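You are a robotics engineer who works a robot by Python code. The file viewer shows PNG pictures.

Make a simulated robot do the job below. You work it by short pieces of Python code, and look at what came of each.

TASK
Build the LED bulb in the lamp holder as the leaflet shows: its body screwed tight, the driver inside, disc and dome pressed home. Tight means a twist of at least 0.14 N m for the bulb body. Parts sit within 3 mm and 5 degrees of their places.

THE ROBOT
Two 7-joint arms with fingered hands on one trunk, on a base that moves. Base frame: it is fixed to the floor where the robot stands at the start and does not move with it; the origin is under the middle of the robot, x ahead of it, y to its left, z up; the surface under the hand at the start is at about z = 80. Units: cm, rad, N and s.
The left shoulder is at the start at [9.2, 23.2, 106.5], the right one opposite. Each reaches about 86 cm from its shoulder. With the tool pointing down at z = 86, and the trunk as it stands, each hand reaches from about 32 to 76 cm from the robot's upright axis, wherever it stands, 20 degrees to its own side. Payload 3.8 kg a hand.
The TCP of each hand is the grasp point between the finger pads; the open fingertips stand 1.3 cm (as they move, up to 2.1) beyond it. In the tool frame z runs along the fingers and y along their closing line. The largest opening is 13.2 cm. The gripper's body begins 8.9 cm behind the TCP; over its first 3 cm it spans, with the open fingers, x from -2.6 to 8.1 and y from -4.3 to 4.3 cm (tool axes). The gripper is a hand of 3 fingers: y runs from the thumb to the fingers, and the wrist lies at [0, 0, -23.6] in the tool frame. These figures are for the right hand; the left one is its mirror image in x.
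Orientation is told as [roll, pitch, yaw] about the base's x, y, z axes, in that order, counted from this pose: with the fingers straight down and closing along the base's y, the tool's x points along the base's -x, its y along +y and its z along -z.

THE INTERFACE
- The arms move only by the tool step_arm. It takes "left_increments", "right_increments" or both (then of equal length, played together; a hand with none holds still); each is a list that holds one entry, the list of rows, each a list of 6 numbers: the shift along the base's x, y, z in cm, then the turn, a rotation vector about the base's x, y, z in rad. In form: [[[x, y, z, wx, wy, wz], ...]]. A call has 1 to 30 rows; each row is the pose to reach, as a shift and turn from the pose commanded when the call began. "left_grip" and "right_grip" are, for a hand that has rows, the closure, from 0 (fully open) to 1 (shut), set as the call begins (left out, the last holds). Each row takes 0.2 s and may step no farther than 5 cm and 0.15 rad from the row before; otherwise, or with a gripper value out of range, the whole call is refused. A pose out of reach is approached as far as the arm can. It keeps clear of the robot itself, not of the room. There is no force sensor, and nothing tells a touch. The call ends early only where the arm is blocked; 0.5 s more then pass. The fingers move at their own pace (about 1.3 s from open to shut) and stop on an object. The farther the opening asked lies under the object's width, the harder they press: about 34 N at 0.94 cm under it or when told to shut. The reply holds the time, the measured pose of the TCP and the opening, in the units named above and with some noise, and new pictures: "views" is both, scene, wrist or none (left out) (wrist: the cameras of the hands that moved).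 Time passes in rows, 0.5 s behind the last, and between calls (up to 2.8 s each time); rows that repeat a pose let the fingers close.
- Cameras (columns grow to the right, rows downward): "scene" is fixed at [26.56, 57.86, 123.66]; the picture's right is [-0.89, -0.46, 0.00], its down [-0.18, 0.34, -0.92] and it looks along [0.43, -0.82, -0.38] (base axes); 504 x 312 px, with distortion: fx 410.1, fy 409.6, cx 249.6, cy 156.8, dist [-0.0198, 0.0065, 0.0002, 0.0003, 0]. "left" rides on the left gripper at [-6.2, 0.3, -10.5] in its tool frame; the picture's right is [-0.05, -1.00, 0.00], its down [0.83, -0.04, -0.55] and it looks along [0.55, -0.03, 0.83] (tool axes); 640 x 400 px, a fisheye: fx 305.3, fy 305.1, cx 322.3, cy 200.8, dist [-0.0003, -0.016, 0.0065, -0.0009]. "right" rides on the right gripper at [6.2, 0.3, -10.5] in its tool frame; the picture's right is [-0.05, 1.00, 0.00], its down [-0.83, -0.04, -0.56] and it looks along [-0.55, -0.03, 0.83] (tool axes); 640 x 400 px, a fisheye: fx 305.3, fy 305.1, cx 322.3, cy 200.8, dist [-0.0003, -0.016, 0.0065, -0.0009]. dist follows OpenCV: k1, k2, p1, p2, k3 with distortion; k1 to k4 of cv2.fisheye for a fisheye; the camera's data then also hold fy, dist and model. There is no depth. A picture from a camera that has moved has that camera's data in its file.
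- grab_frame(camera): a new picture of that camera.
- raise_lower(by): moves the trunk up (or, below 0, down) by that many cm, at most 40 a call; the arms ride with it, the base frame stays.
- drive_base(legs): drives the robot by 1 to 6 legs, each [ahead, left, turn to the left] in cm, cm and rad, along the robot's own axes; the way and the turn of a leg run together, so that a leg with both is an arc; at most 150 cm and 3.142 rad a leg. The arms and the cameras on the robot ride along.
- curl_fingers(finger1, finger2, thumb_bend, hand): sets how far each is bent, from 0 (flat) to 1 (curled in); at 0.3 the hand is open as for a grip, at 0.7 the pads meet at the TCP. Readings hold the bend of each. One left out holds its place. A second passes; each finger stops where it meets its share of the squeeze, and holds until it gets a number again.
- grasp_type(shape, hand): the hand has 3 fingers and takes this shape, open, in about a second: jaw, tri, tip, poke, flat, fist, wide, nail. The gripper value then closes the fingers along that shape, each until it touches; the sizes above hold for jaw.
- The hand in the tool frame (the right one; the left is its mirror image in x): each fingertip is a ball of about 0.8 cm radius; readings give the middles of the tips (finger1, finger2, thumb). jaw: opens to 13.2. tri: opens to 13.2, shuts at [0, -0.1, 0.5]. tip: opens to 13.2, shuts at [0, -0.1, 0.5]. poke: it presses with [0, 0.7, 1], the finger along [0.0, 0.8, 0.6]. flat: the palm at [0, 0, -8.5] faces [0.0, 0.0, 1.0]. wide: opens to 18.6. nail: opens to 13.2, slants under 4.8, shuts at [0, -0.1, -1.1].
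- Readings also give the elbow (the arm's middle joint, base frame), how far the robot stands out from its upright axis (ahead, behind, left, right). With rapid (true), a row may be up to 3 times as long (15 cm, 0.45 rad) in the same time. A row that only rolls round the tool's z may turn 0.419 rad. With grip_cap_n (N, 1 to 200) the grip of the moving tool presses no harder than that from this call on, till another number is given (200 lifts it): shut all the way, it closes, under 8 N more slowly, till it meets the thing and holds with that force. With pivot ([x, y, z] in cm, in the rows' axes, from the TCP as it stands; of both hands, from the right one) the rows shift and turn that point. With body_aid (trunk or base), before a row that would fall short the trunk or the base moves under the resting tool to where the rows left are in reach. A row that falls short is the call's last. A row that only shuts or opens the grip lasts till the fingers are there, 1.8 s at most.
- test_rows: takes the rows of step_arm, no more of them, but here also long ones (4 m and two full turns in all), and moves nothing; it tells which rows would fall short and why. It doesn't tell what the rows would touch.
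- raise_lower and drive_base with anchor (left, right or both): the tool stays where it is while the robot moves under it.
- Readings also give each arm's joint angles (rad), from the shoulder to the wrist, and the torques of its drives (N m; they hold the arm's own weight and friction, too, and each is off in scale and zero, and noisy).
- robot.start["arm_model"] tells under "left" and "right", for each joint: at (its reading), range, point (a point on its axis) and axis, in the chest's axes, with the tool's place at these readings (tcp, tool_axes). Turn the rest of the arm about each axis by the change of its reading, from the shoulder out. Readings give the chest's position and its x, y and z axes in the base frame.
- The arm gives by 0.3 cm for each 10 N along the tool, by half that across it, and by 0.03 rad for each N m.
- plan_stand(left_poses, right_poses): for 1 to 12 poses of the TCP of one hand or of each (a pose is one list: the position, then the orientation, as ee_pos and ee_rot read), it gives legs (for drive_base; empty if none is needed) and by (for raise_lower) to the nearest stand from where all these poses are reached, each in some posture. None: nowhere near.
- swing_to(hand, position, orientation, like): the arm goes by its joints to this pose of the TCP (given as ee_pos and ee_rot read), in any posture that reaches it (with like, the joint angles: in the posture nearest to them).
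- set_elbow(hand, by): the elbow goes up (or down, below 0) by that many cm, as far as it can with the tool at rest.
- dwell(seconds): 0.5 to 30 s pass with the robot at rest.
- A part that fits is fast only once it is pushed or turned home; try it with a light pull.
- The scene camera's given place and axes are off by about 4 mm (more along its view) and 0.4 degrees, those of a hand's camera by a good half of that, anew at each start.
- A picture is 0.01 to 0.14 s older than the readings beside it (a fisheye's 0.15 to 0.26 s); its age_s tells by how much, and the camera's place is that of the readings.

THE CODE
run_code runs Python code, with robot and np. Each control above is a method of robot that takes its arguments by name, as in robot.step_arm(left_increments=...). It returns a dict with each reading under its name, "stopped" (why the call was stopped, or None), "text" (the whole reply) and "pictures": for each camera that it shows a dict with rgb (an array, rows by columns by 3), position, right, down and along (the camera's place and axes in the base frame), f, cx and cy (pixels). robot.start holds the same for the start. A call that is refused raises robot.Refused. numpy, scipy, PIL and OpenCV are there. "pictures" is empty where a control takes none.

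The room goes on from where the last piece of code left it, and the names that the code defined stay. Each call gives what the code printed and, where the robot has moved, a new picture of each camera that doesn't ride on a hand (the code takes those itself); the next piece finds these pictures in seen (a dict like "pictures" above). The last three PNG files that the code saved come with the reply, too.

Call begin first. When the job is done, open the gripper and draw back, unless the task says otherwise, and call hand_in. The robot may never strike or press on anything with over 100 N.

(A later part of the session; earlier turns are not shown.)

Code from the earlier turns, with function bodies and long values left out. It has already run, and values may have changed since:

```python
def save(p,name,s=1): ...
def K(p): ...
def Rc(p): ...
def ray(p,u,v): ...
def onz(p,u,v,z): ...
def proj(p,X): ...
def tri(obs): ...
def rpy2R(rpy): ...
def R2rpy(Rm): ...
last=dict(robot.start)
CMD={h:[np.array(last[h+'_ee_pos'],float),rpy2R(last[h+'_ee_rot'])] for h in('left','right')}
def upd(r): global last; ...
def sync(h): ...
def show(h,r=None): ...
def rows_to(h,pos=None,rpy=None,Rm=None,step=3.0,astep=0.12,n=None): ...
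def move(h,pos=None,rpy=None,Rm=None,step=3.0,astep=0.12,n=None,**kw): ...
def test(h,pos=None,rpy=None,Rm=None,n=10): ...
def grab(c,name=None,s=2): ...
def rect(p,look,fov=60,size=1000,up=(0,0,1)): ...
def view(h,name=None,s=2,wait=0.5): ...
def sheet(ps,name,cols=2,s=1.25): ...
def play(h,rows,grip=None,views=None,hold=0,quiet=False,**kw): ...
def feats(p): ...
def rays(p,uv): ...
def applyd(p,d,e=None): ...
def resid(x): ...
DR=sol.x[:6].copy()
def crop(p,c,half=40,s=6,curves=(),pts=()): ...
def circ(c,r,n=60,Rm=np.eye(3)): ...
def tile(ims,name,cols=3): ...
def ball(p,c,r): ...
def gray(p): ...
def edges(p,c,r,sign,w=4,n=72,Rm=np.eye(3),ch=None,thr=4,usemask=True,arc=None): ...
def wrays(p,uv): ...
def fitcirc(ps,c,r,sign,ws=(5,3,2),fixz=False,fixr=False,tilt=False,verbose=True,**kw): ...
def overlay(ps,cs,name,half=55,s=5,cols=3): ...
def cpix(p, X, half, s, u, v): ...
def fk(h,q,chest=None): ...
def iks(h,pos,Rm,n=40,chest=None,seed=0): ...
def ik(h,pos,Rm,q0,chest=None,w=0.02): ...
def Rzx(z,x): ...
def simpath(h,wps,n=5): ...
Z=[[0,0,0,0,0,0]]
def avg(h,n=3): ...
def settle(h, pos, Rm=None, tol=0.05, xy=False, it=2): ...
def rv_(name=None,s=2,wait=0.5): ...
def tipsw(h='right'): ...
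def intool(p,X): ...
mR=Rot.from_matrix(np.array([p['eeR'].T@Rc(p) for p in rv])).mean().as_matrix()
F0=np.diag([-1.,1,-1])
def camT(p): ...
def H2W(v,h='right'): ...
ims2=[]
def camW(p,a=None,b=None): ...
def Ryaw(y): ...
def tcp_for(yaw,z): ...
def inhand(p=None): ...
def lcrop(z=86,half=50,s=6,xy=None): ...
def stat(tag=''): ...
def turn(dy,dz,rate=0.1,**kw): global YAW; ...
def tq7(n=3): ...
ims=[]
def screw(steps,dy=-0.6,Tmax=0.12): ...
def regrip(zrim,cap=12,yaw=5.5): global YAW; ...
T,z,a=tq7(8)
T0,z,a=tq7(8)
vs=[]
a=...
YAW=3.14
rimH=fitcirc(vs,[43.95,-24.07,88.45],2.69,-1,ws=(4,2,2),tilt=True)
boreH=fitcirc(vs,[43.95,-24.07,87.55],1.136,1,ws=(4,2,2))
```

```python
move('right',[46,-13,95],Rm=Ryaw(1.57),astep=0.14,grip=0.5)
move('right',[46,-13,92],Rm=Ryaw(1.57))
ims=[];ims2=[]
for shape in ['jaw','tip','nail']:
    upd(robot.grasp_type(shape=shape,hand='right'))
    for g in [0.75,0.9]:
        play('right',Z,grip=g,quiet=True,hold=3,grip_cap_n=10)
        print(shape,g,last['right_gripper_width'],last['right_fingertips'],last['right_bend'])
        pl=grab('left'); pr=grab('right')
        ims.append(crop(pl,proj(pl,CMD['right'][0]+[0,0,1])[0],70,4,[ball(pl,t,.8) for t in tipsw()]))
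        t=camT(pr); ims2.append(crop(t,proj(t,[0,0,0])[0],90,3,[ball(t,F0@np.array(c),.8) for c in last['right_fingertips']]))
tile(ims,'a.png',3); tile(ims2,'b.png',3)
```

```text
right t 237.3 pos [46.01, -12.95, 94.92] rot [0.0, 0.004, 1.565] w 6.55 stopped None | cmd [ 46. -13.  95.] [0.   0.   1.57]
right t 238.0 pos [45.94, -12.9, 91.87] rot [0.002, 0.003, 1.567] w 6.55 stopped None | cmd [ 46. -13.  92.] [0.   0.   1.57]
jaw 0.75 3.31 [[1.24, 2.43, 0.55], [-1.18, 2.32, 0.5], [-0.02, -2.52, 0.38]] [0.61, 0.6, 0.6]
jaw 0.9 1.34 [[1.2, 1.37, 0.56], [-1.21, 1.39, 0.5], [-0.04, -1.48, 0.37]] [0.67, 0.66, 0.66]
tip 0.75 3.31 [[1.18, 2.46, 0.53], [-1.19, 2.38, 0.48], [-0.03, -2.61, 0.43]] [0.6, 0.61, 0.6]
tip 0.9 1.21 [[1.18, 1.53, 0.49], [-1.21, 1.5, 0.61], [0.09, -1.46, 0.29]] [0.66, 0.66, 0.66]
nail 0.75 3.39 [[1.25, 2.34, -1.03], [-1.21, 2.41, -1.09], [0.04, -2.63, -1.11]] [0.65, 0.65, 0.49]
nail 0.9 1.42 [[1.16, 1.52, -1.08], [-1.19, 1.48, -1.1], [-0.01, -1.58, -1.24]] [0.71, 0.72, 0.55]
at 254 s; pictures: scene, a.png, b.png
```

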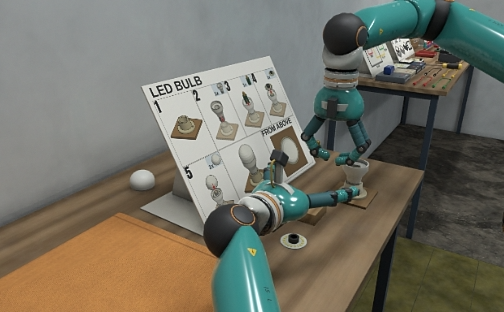

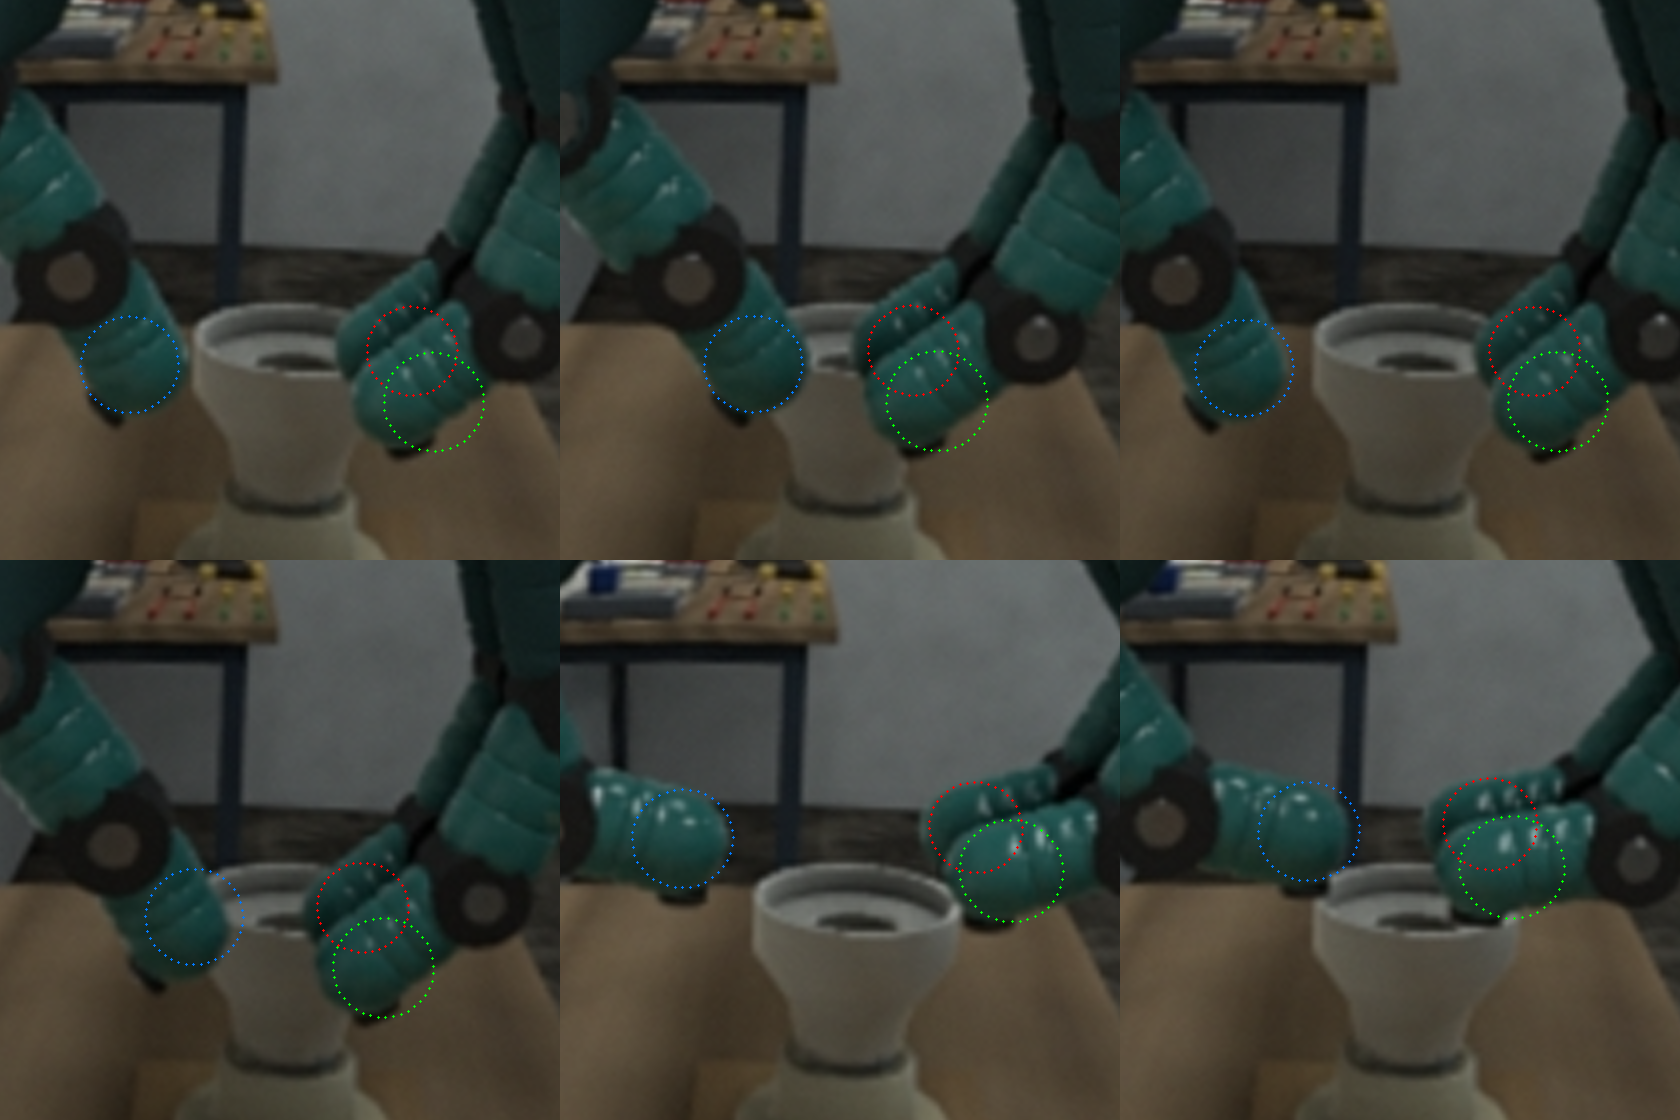

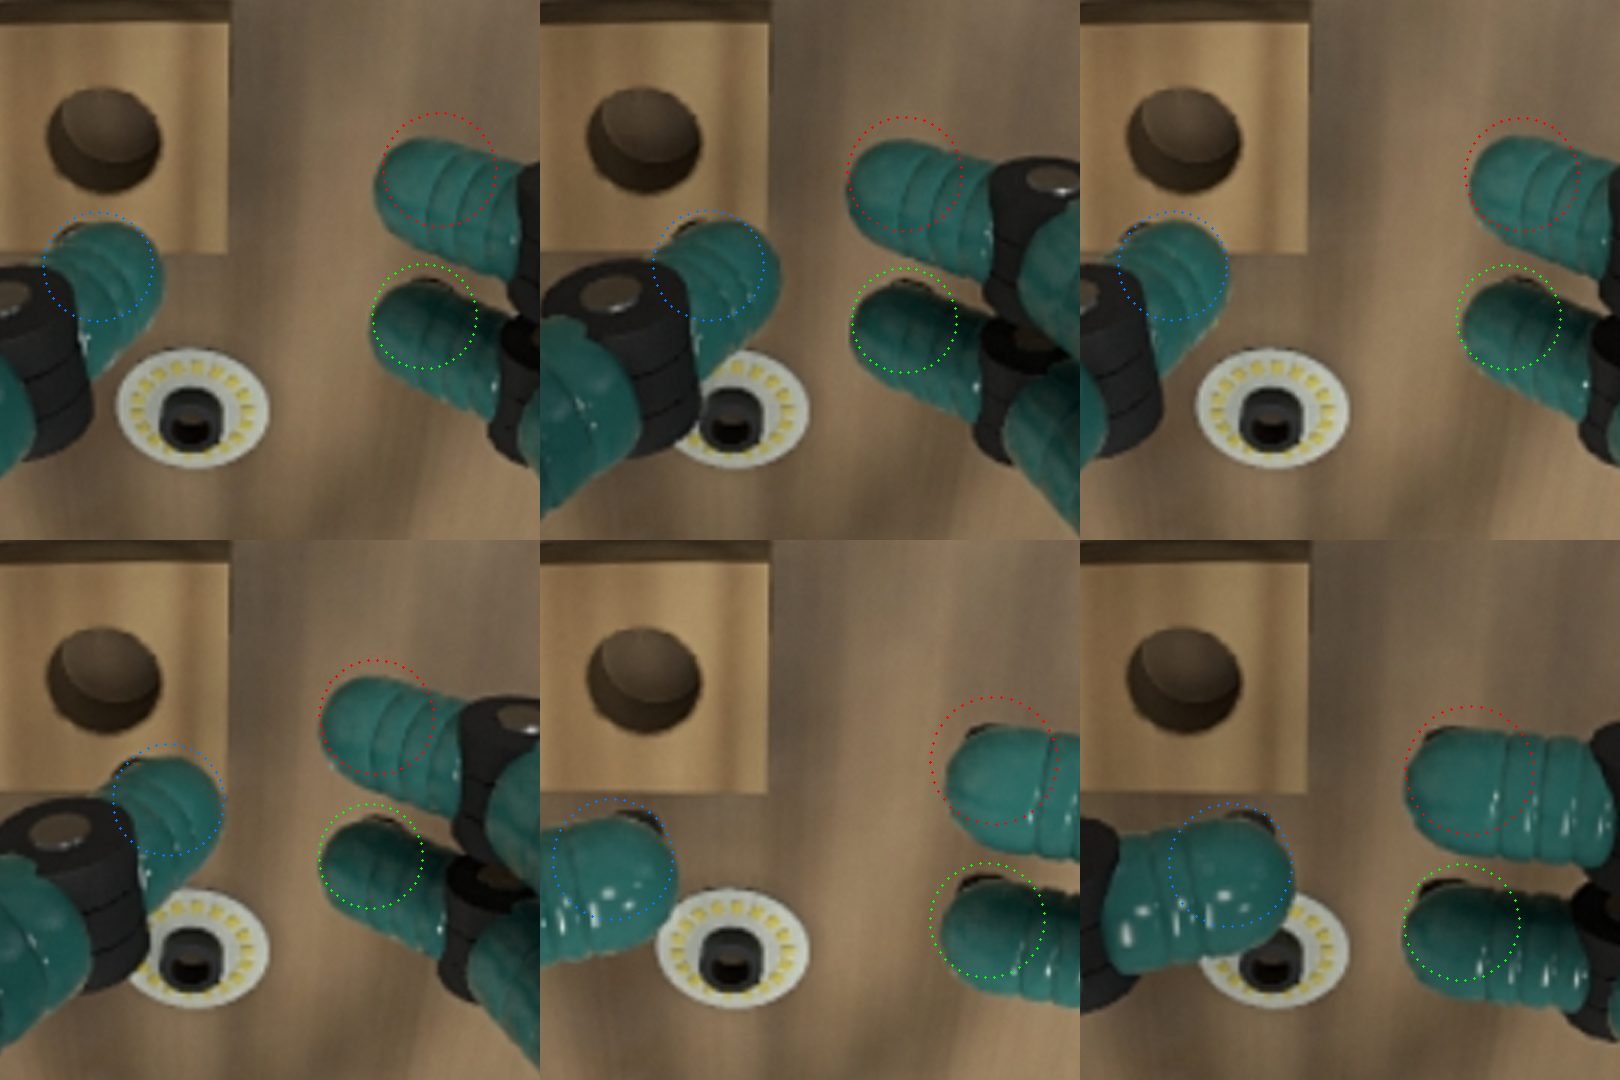

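```python
DR0=DR.copy(); DR=DR0.copy(); DR[:3]+=0.42*(mR.T@np.array([0,0,1.])); print(DR)
upd(robot.grasp_type(shape='jaw',hand='right'))
move('right',[46,-13,97],grip=0.6)
move('right',[56,-42,96],step=3)
move('right',[58.5,-41.8,90],step=2)
a,b=avg('right',2); d1=camW(view('right',wait=0),a,b)
def cyl(p,c,r,z0,z1): return [proj(p,circ([c[0],c[1],z0],r,40)),proj(p,circ([c[0],c[1],z1],r,40))]
DX=np.array([58.5,-41.79])
tile([crop(d1,proj(d1,np.r_[DX,82.5])[0],50,8,cyl(d1,DX,1.05,80.08,83.33)+cyl(d1,DX,0.52,83.33,84.47))],'a.png',1); save(d1,'b.png',2)
```

```text
[-0.173 -0.103 -0.27   0.002 -0.003 -0.007]
right t 255.4 pos [45.73, -13.03, 96.83] rot [0.0, 0.003, 1.567] w 9.13 stopped None | cmd [ 46. -13.  97.] [0.   0.   1.57]
right t 258.6 pos [55.81, -41.72, 96.05] rot [0.002, 0.002, 1.567] w 5.24 stopped None | cmd [ 56. -42.  96.] [0.   0.   1.57]
right t 259.8 pos [58.4, -41.55, 89.97] rot [0.002, 0.003, 1.567] w 5.24 stopped None | cmd [ 58.5 -41.8  90. ] [0.   0.   1.57]
view 31 [ 58.26 -41.64  90.  ] [0.0, 0.003, 1.567] cam [ 58.05 -47.85 100.51]
at 261 s; pictures: scene, a.png, b.png
```

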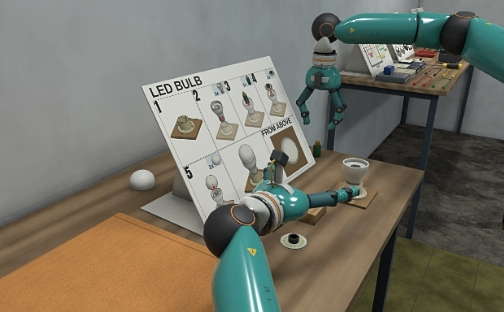

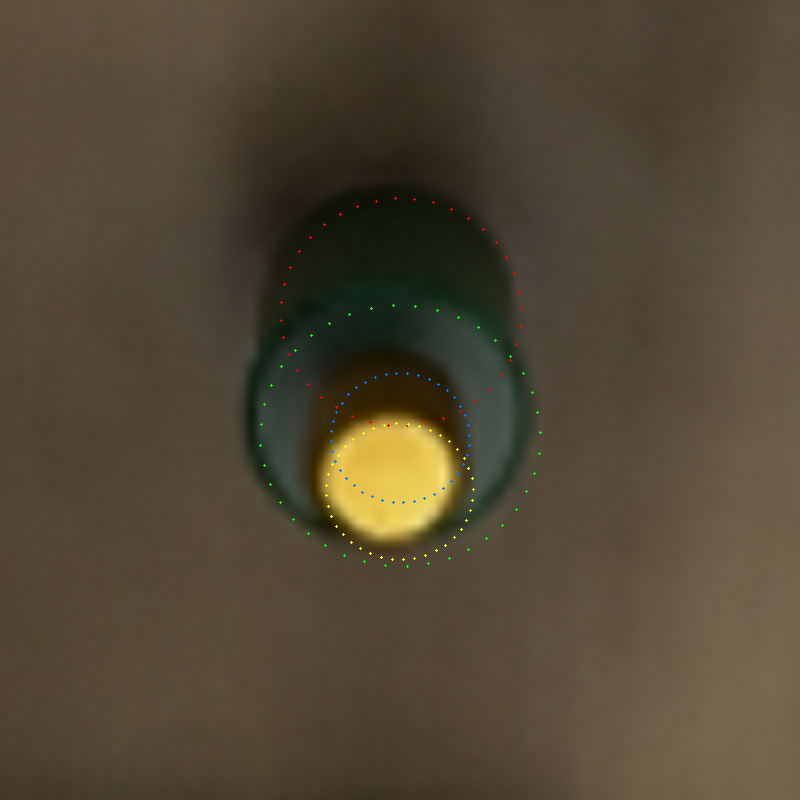

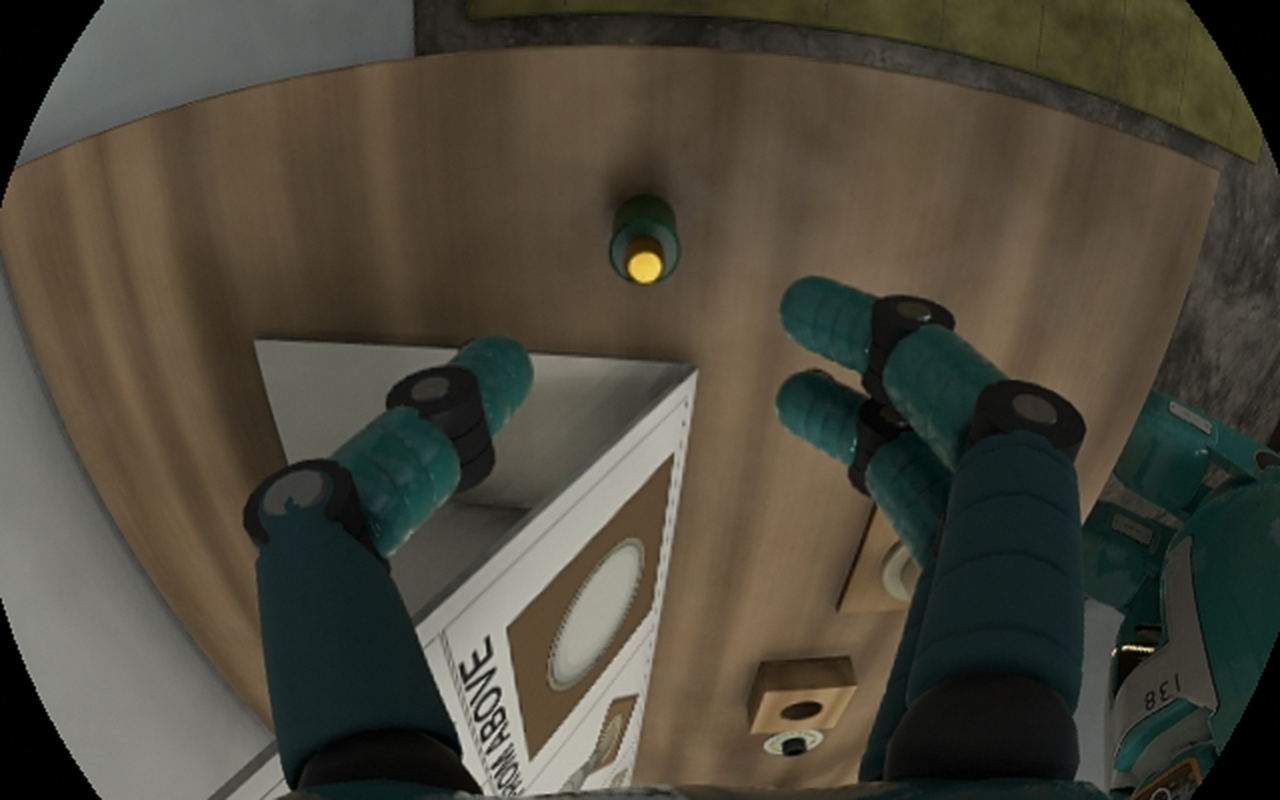

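```python
move('right',[58.85,-41.95,86],step=1.5)
move('right',[58.85,-41.95,83.35],step=0.8)
def pin_in_hand(z=1.1,c=(0,0.2),show=None):
    p=view('right'); t=camT(p)
    # pin top: the bright brass face
    y=fitcirc([t],[c[0],c[1],z],0.5,-1,ws=(8,4,2),usemask=False,fixz=True,ch=[1,0.5,-1.0])
    if show: tile([crop(t,proj(t,[0,0,0])[0],70,6,cyl(t,y,1.06,z-4.4,z-1.14)+cyl(t,y,0.52,z-1.14,z))],show,1)
    return y
y=pin_in_hand(84.47-last['right_ee_pos'][2],show='a.png'); print(last['right_fingertips'])
```

```text
right t 261.8 pos [58.84, -41.85, 85.85] rot [0.002, 0.003, 1.567] w 5.24 stopped None | cmd [ 58.85 -41.95  86.  ] [0.   0.   1.57]
right t 263.1 pos [58.72, -41.81, 83.32] rot [0.002, 0.003, 1.567] w 5.24 stopped None | cmd [ 58.85 -41.95  83.35] [0.   0.   1.57]
view 32 [ 58.72 -41.81  83.3 ] [0.0, 0.003, 1.567] cam [ 58.53 -48.12  93.77]
c [-0.195  0.202  1.15 ] r 0.452 tilt [0. 0.] n 72 mad 0.012
[[1.21, 3.39, 0.49], [-1.18, 3.42, 0.57], [-0.01, -3.62, 0.37]]
at 264 s; pictures: scene, a.png
```

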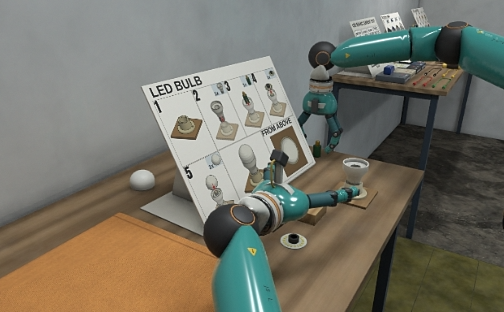

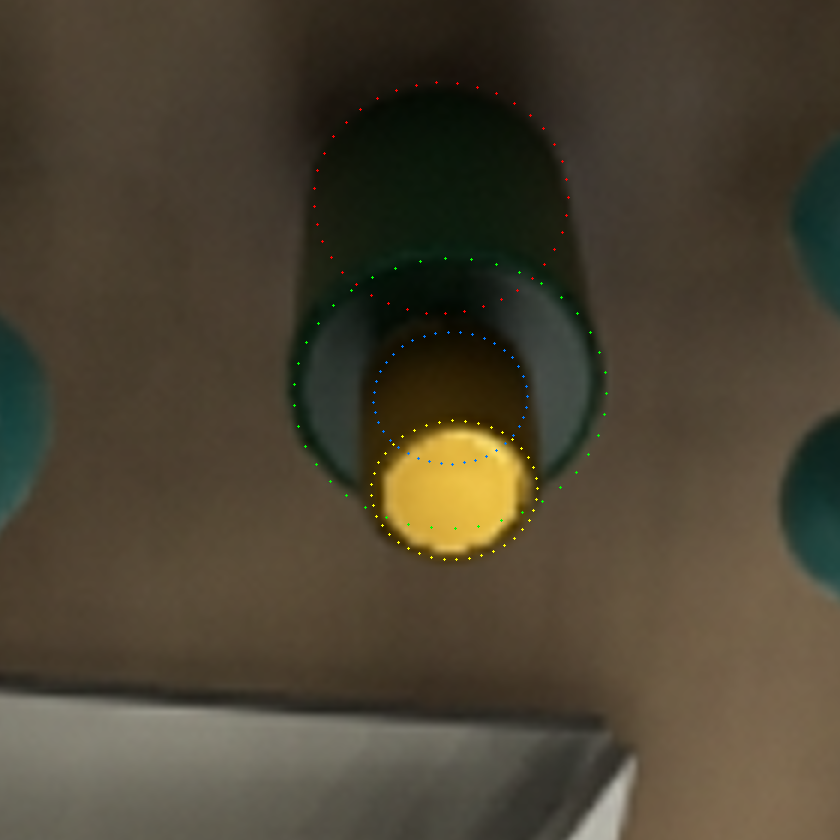

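```python
move('right',CMD['right'][0]+H2W([-0.19,-0.03,-0.05]))
y=pin_in_hand(84.47-last['right_ee_pos'][2])
if abs(y[0])>0.08 or abs(y[1]-0.23)>0.1:
    move('right',CMD['right'][0]+H2W([y[0],y[1]-0.23,0])); y=pin_in_hand(84.47-last['right_ee_pos'][2])
play('right',Z,grip=0.8,grip_cap_n=5,hold=3); y=pin_in_hand(84.47-last['right_ee_pos'][2],show='a.png'); print(last['right_fingertips'])
```

```text
right t 264.1 pos [58.69, -42.2, 83.3] rot [0.0, 0.003, 1.567] w 5.24 stopped None | cmd [ 58.88 -42.14  83.3 ] [0.   0.   1.57]
view 33 [ 58.69 -42.18  83.3 ] [0.0, 0.003, 1.567] cam [ 58.49 -48.24  93.74]
c [0.152 0.235 1.17 ] r 0.451 tilt [0. 0.] n 72 mad 0.013
right t 265.0 pos [58.84, -42.03, 83.37] rot [0.0, 0.003, 1.567] w 5.24 stopped None | cmd [ 58.88 -41.99  83.3 ] [0.   0.   1.57]
view 34 [ 58.84 -42.02  83.38] [0.0, 0.003, 1.567] cam [ 58.55 -48.14  93.71]
c [0.052 0.28  1.1  ] r 0.455 tilt [0. 0.] n 72 mad 0.015
right t 267.1 pos [58.84, -42.04, 83.38] rot [0.0, 0.003, 1.567] w 2.57 stopped None | cmd [ 58.88 -41.99  83.3 ] [0.   0.   1.57]
view 35 [ 58.84 -42.03  83.38] [0.0, 0.003, 1.567] cam [ 58.55 -48.15  93.71]
c [0.067 0.275 1.09 ] r 0.456 tilt [0. 0.] n 72 mad 0.012
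[[1.22, 2.28, 0.61], [-1.21, 2.15, 0.54], [-0.08, -2.2, 0.52]]
at 268 s; pictures: scene, a.png
```

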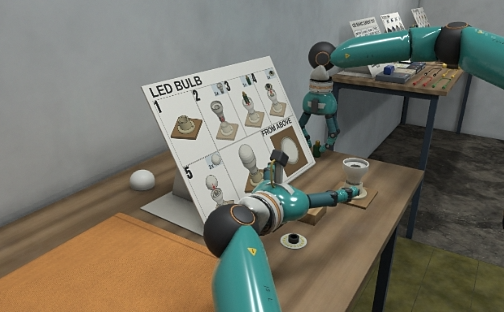

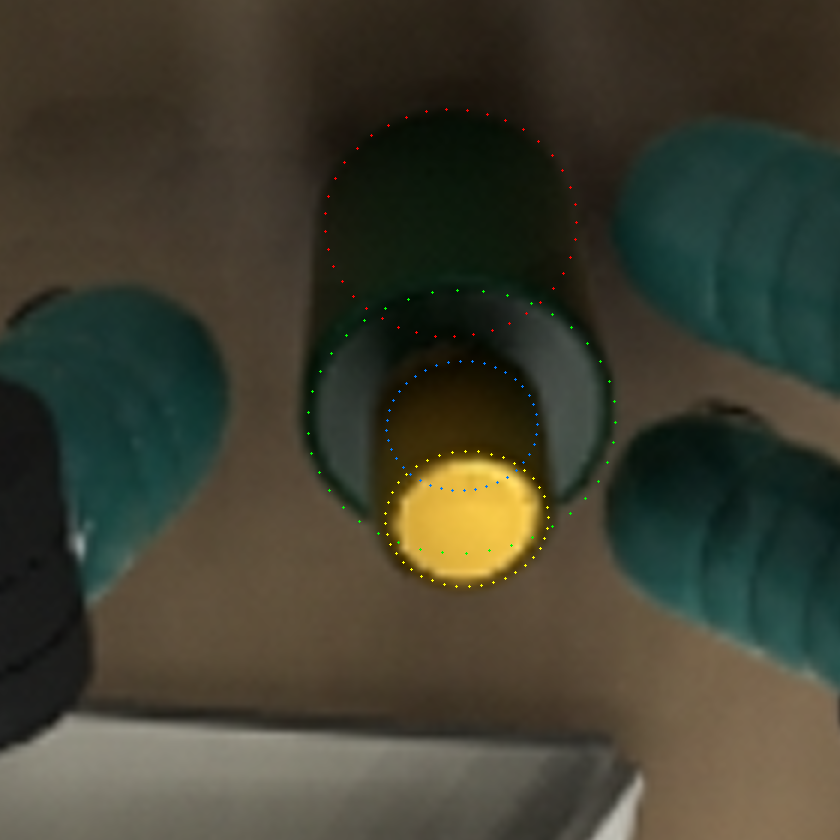

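```python
play('right',Z,grip=1.0,grip_cap_n=5,hold=8); y=pin_in_hand(1.1,show='a.png'); print(last['right_fingertips'])
```

```text
right t 270.2 pos [58.83, -42.03, 83.41] rot [0.0, 0.003, 1.567] w 1.39 stopped None | cmd [ 58.88 -41.99  83.3 ] [0.   0.   1.57]
view 36 [ 58.83 -42.02  83.41] [0.0, 0.003, 1.567] cam [ 58.54 -48.15  93.74]
c [0.097 0.307 1.1  ] r 0.467 tilt [0. 0.] n 72 mad 0.012
[[1.23, 1.52, 0.49], [-1.23, 1.58, 0.53], [-0.09, -1.49, 0.46]]
at 271 s; pictures: scene, a.png
```

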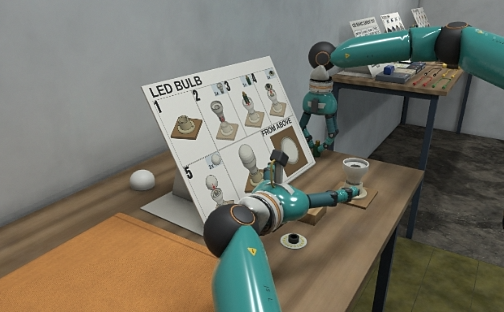

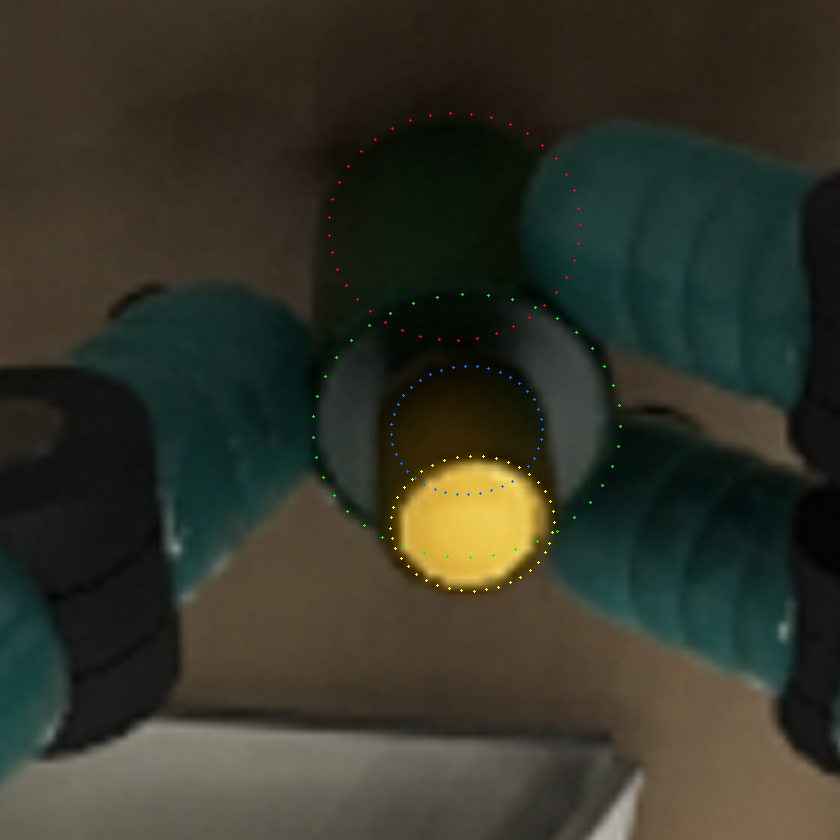

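```python
move('right',CMD['right'][0]+[0,0,1.2],step=0.4)
y=pin_in_hand(1.1,c=(0.1,0.3),show='a.png'); print(last['right_fingertips'])
if abs(y[0]-0.1)<0.2 and abs(y[1]-0.3)<0.2:
    move('right',CMD['right'][0]+[0,0,10],step=1.5)
    y=pin_in_hand(1.1,c=(0.1,0.3),show='b.png')
```

```text
right t 272.0 pos [59.0, -41.97, 84.45] rot [0.0, 0.003, 1.567] w 1.39 stopped None | cmd [ 58.88 -41.99  84.5 ] [0.   0.   1.57]
view 37 [ 58.99 -41.97  84.46] [0.0, 0.003, 1.567] cam [ 58.61 -48.14  94.97]
c [0.099 0.309 1.1  ] r 0.468 tilt [0. 0.] n 72 mad 0.013
[[1.23, 1.52, 0.49], [-1.23, 1.58, 0.53], [-0.09, -1.49, 0.46]]
right t 274.3 pos [58.74, -42.03, 94.52] rot [0.0, 0.003, 1.567] w 1.39 stopped None | cmd [ 58.88 -41.99  94.5 ] [0.   0.   1.57]
view 38 [ 58.76 -42.05  94.52] [0.0, 0.003, 1.567] cam [ 58.51 -48.34 104.95]
c [0.097 0.308 1.1  ] r 0.465 tilt [0. 0.] n 72 mad 0.014
at 275 s; pictures: scene, a.png, b.png
```

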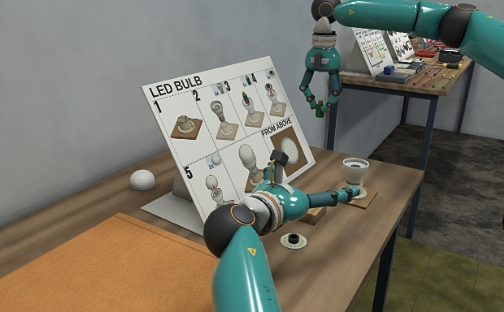

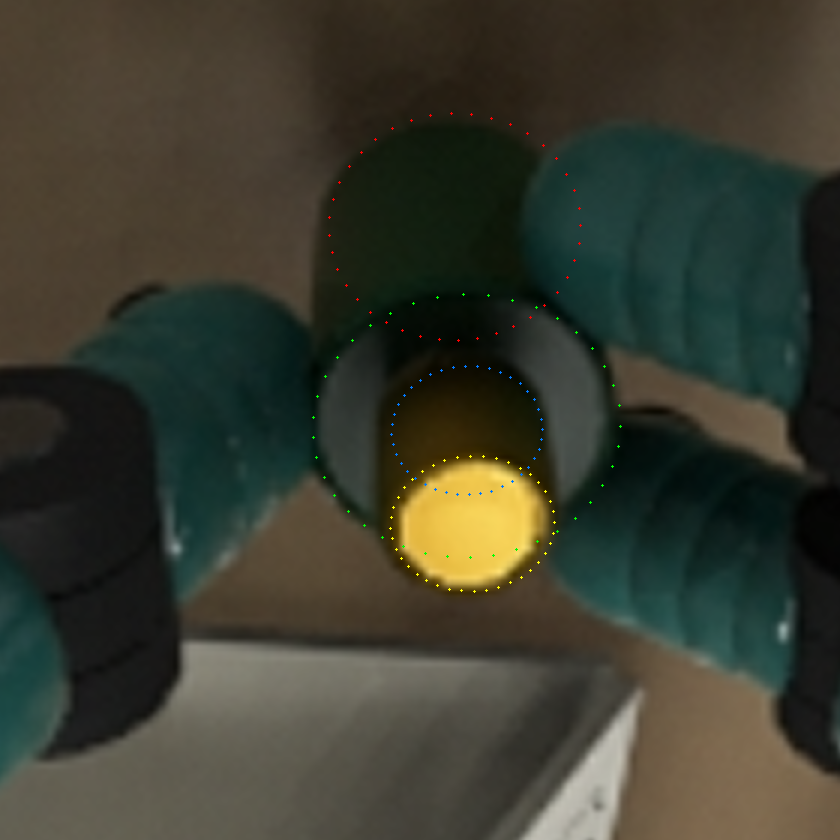

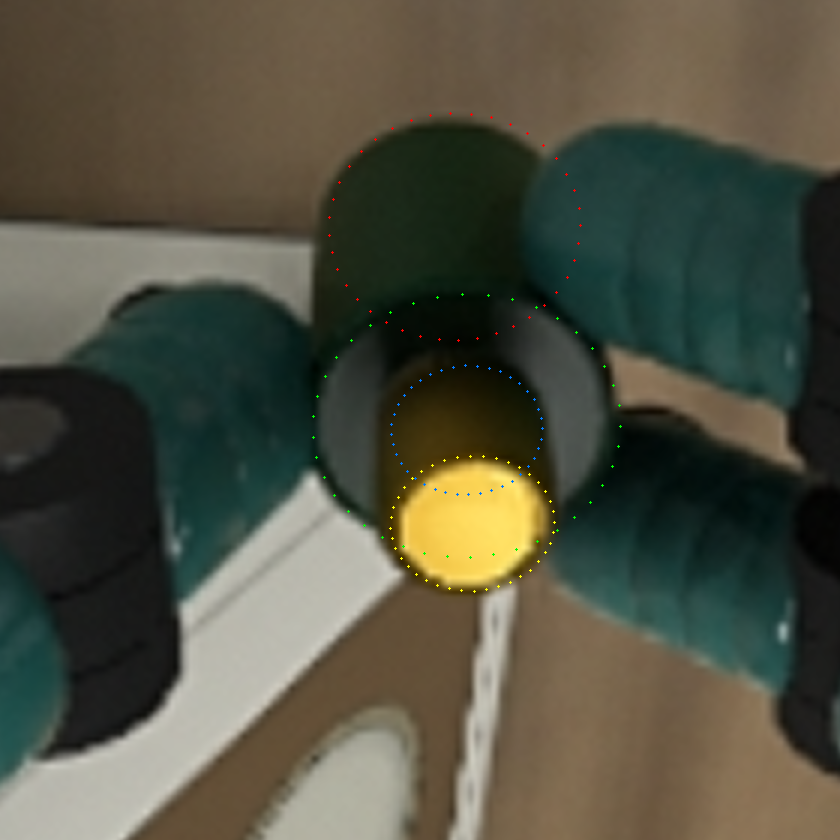

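```python
move('right',[47,-38,95],step=2.5)
move('right',[44.25,-24.18,94.5],step=2.5)
move('right',[44.25,-24.18,91.8],step=1)
def rim_in_hand(name=None,extra=()):
    p=view('right'); t=camT(p); z=87.93-last['right_ee_pos'][2]
    c0=F0@((np.array([44.0,-24.08,87.93])-p['ee'])@p['eeR'])
    y=fitcirc([t],c0,2.69,-1,ws=(5,3,2),usemask=False,fixr=True,arc=lambda X:(X[0]-c0[0])<-1.0)
    if name: tile([crop(t,proj(t,[0,0,-2])[0],100,5,[proj(t,circ(y[:3],2.69)),proj(t,circ(y[:3]-[0,0,0.93],1.14))]+list(extra and extra(t)))],name,1)
    return y
y=rim_in_hand('a.png',lambda t:[proj(t,circ([0.1,0.23,-3.25],1.06))])
tile([lcrop(89,55,8)],'b.png',1)
```

```text
right t 276.3 pos [46.81, -37.86, 94.97] rot [-0.001, 0.004, 1.568] w 1.39 stopped None | cmd [ 47. -38.  95.] [0.   0.   1.57]
right t 277.9 pos [44.09, -24.01, 94.68] rot [0.003, 0.0, 1.57] w 1.39 stopped None | cmd [ 44.25 -24.18  94.5 ] [0.   0.   1.57]
right t 278.9 pos [44.07, -24.0, 91.73] rot [0.005, -0.002, 1.57] w 1.39 stopped None | cmd [ 44.25 -24.18  91.8 ] [0.   0.   1.57]
view 39 [ 44.06 -24.    91.7 ] [0.005, -0.002, 1.57] cam [ 43.92 -30.32 102.11]
c [-0.018  0.087 -3.486] r 2.69 tilt [0. 0.] n 25 mad 0.007
at 279 s; pictures: scene, a.png, b.png
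```

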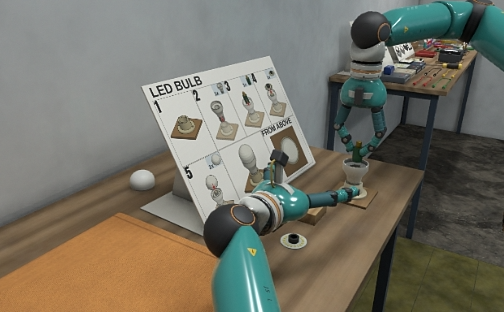

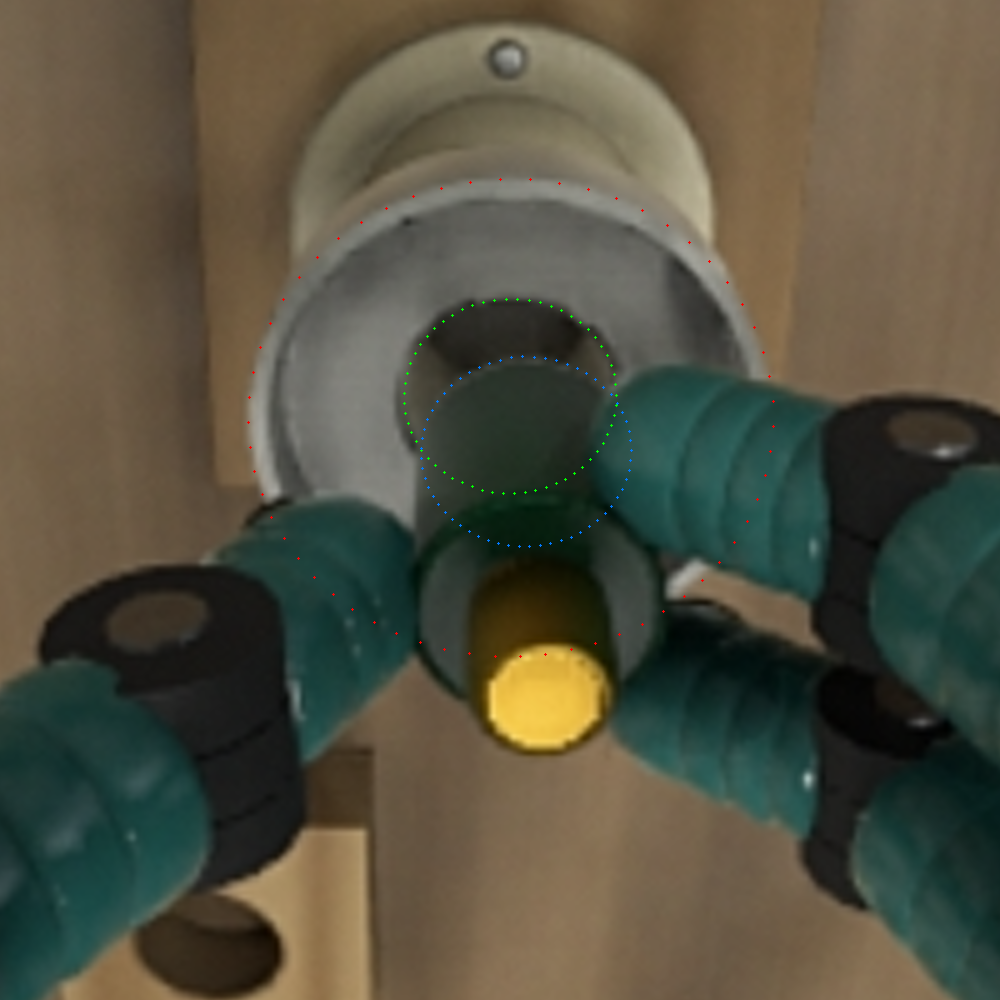

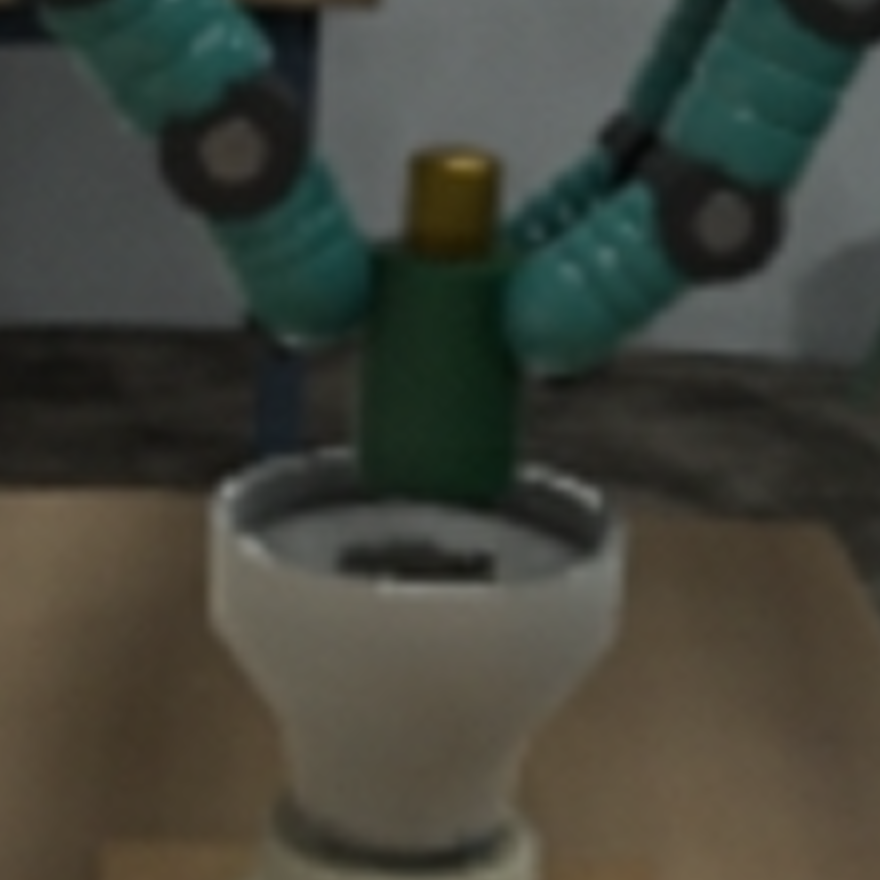

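```python
move('right',CMD['right'][0]+[0.17,0,-1.2],step=0.6)
def rim_in_hand(name=None,extra=(),zr=87.97):
    p=view('right'); t=camT(p)
    c0=F0@((np.array([44.0,-24.08,zr])-p['ee'])@p['eeR'])
    y=fitcirc([t],c0,2.69,-1,ws=(5,3,2),usemask=False,fixr=True,fixz=True,arc=lambda X:(X[0]-c0[0])<-1.0)
    y2=fitcirc([t],y[:3],2.69,-1,ws=(2,2),usemask=False,fixr=True,arc=lambda X:(X[0]-c0[0])<-0.6)
    if name: tile([crop(t,proj(t,[0,0,-2])[0],100,5,[proj(t,circ(y[:3],2.69)),proj(t,circ(y[:3]-[0,0,0.93],1.16))]+list(extra and extra(t)))],name,1)
    return y
y=rim_in_hand('a.png',lambda t:[proj(t,circ([0.1,0.2,-3.2],1.06))])
tile([lcrop(89,55,8)],'b.png',1)
```

```text
right t 280.3 pos [44.36, -24.09, 90.41] rot [0.005, -0.002, 1.57] w 1.39 stopped None | cmd [ 44.42 -24.18  90.6 ] [0.   0.   1.57]
view 40 [ 44.36 -24.08  90.43] [0.005, -0.002, 1.57] cam [ 44.08 -30.44 100.91]
c [ 0.081  0.36  -2.462] r 2.69 tilt [0. 0.] n 20 mad 0.009
c [-0.08   0.343 -1.872] r 2.69 tilt [0. 0.] n 23 mad 0.013
at 281 s; pictures: scene, a.png, b.png
```

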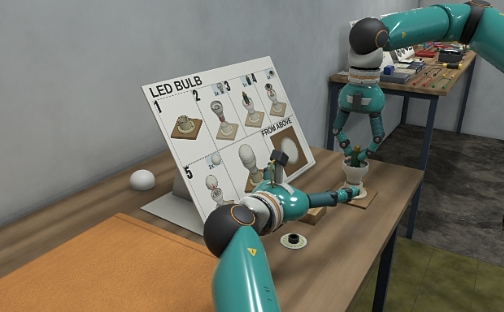

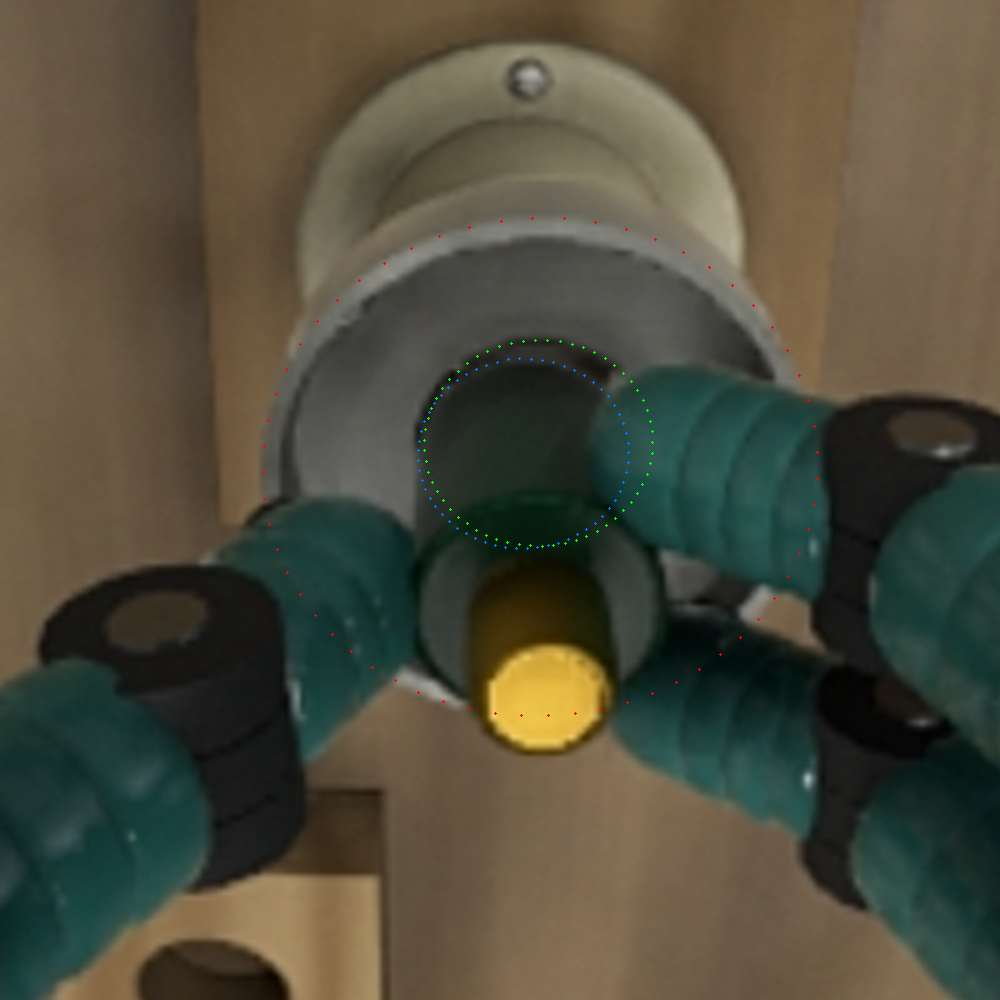

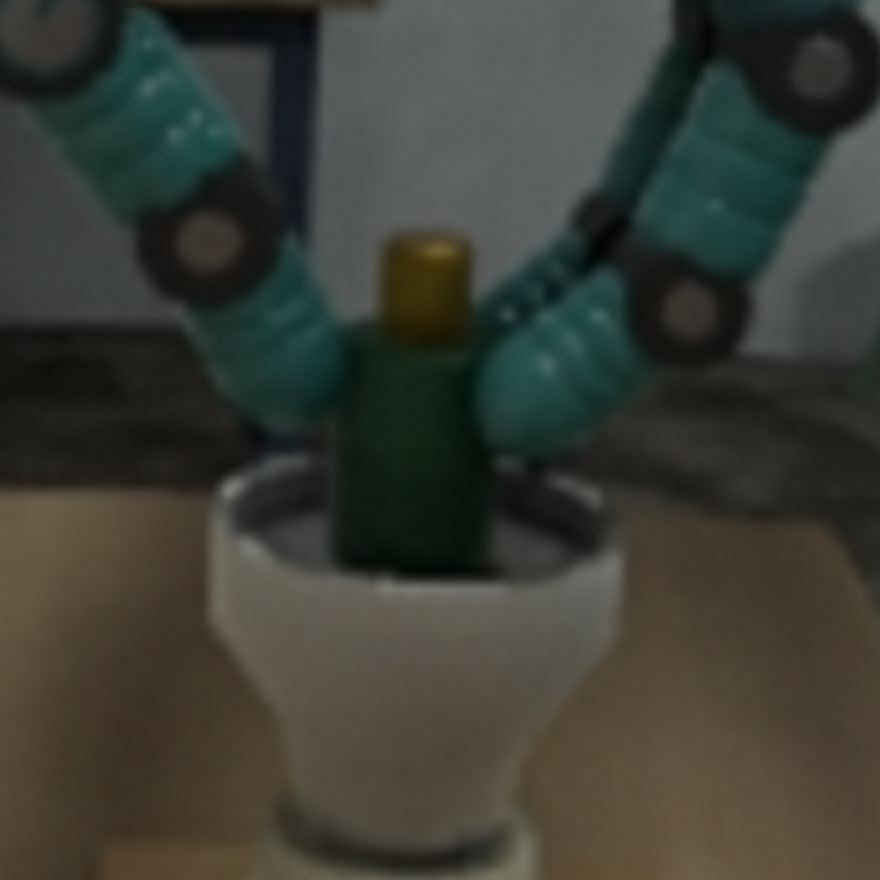

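```python
ims=[]
move('right',CMD['right'][0]+[-0.1,0,-0.1],quiet=True)
for k in range(4):
    y=pin_in_hand(1.1,c=(0.1,0.3)); stat(); ims.append(lcrop(89,50,6))
    if abs(y[0]-0.097)>0.06 or abs(y[1]-0.308)>0.08: print('shifted'); break
    if k<3: move('right',CMD['right'][0]+[0,0,-0.3],n=2,quiet=True)
y=rim_in_hand('a.png',lambda t:[proj(t,circ([0.1,0.2,-3.2],1.06))])
tile(ims,'b.png',2)
```

```text
view 41 [ 44.21 -24.33  90.32] [0.005, -0.002, 1.57] cam [ 43.97 -30.51 100.93]
c [0.143 0.347 1.1  ] r 0.465 tilt [0. 0.] n 72 mad 0.013
 cmd [ 44.32 -24.18  90.5 ] pos [44.21, -24.33, 90.32] rot [0.005, -0.002, 1.57] w 1.25 tq [11.1, 1.42, 5.51, -1.06, -0.01, -0.01, -0.04]
view 42 [ 44.14 -24.07  90.22] [0.005, -0.002, 1.57] cam [ 43.88 -30.32 100.56]
c [0.112 0.312 1.1  ] r 0.468 tilt [0. 0.] n 72 mad 0.01
 cmd [ 44.32 -24.18  90.2 ] pos [44.14, -24.07, 90.22] rot [0.005, -0.002, 1.57] w 1.33 tq [10.88, 1.7, 5.41, -1.27, -0.03, -0.01, -0.05]
view 43 [ 44.23 -24.03  89.81] [0.005, -0.002, 1.57] cam [ 43.98 -30.27 100.34]
c [0.154 0.31  1.1  ] r 0.467 tilt [0. 0.] n 72 mad 0.012
 cmd [ 44.32 -24.18  89.9 ] pos [44.23, -24.03, 89.81] rot [0.005, -0.002, 1.57] w 1.34 tq [11.06, 1.98, 5.55, -1.14, 0.1, -0.09, -0.04]
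view 44 [ 44.17 -24.11  89.53] [0.005, -0.002, 1.57] cam [ 43.96 -30.35  99.98]
c [0.137 0.307 1.1  ] r 0.465 tilt [0. 0.] n 72 mad 0.013
 cmd [ 44.32 -24.18  89.6 ] pos [44.17, -24.11, 89.53] rot [0.005, -0.002, 1.57] w 1.34 tq [11.23, 1.61, 5.24, -1.1, 0.04, -0.08, -0.06]
view 45 [ 44.17 -24.11  89.54] [0.005, -0.002, 1.57] cam [ 43.96 -30.35  99.99]
c [ 0.026  0.246 -1.571] r 2.69 tilt [0. 0.] n 15 mad 0.003
c [-0.021  0.266 -1.42 ] r 2.69 tilt [0. 0.] n 17 mad 0.004
at 286 s; pictures: scene, a.png, b.png
```

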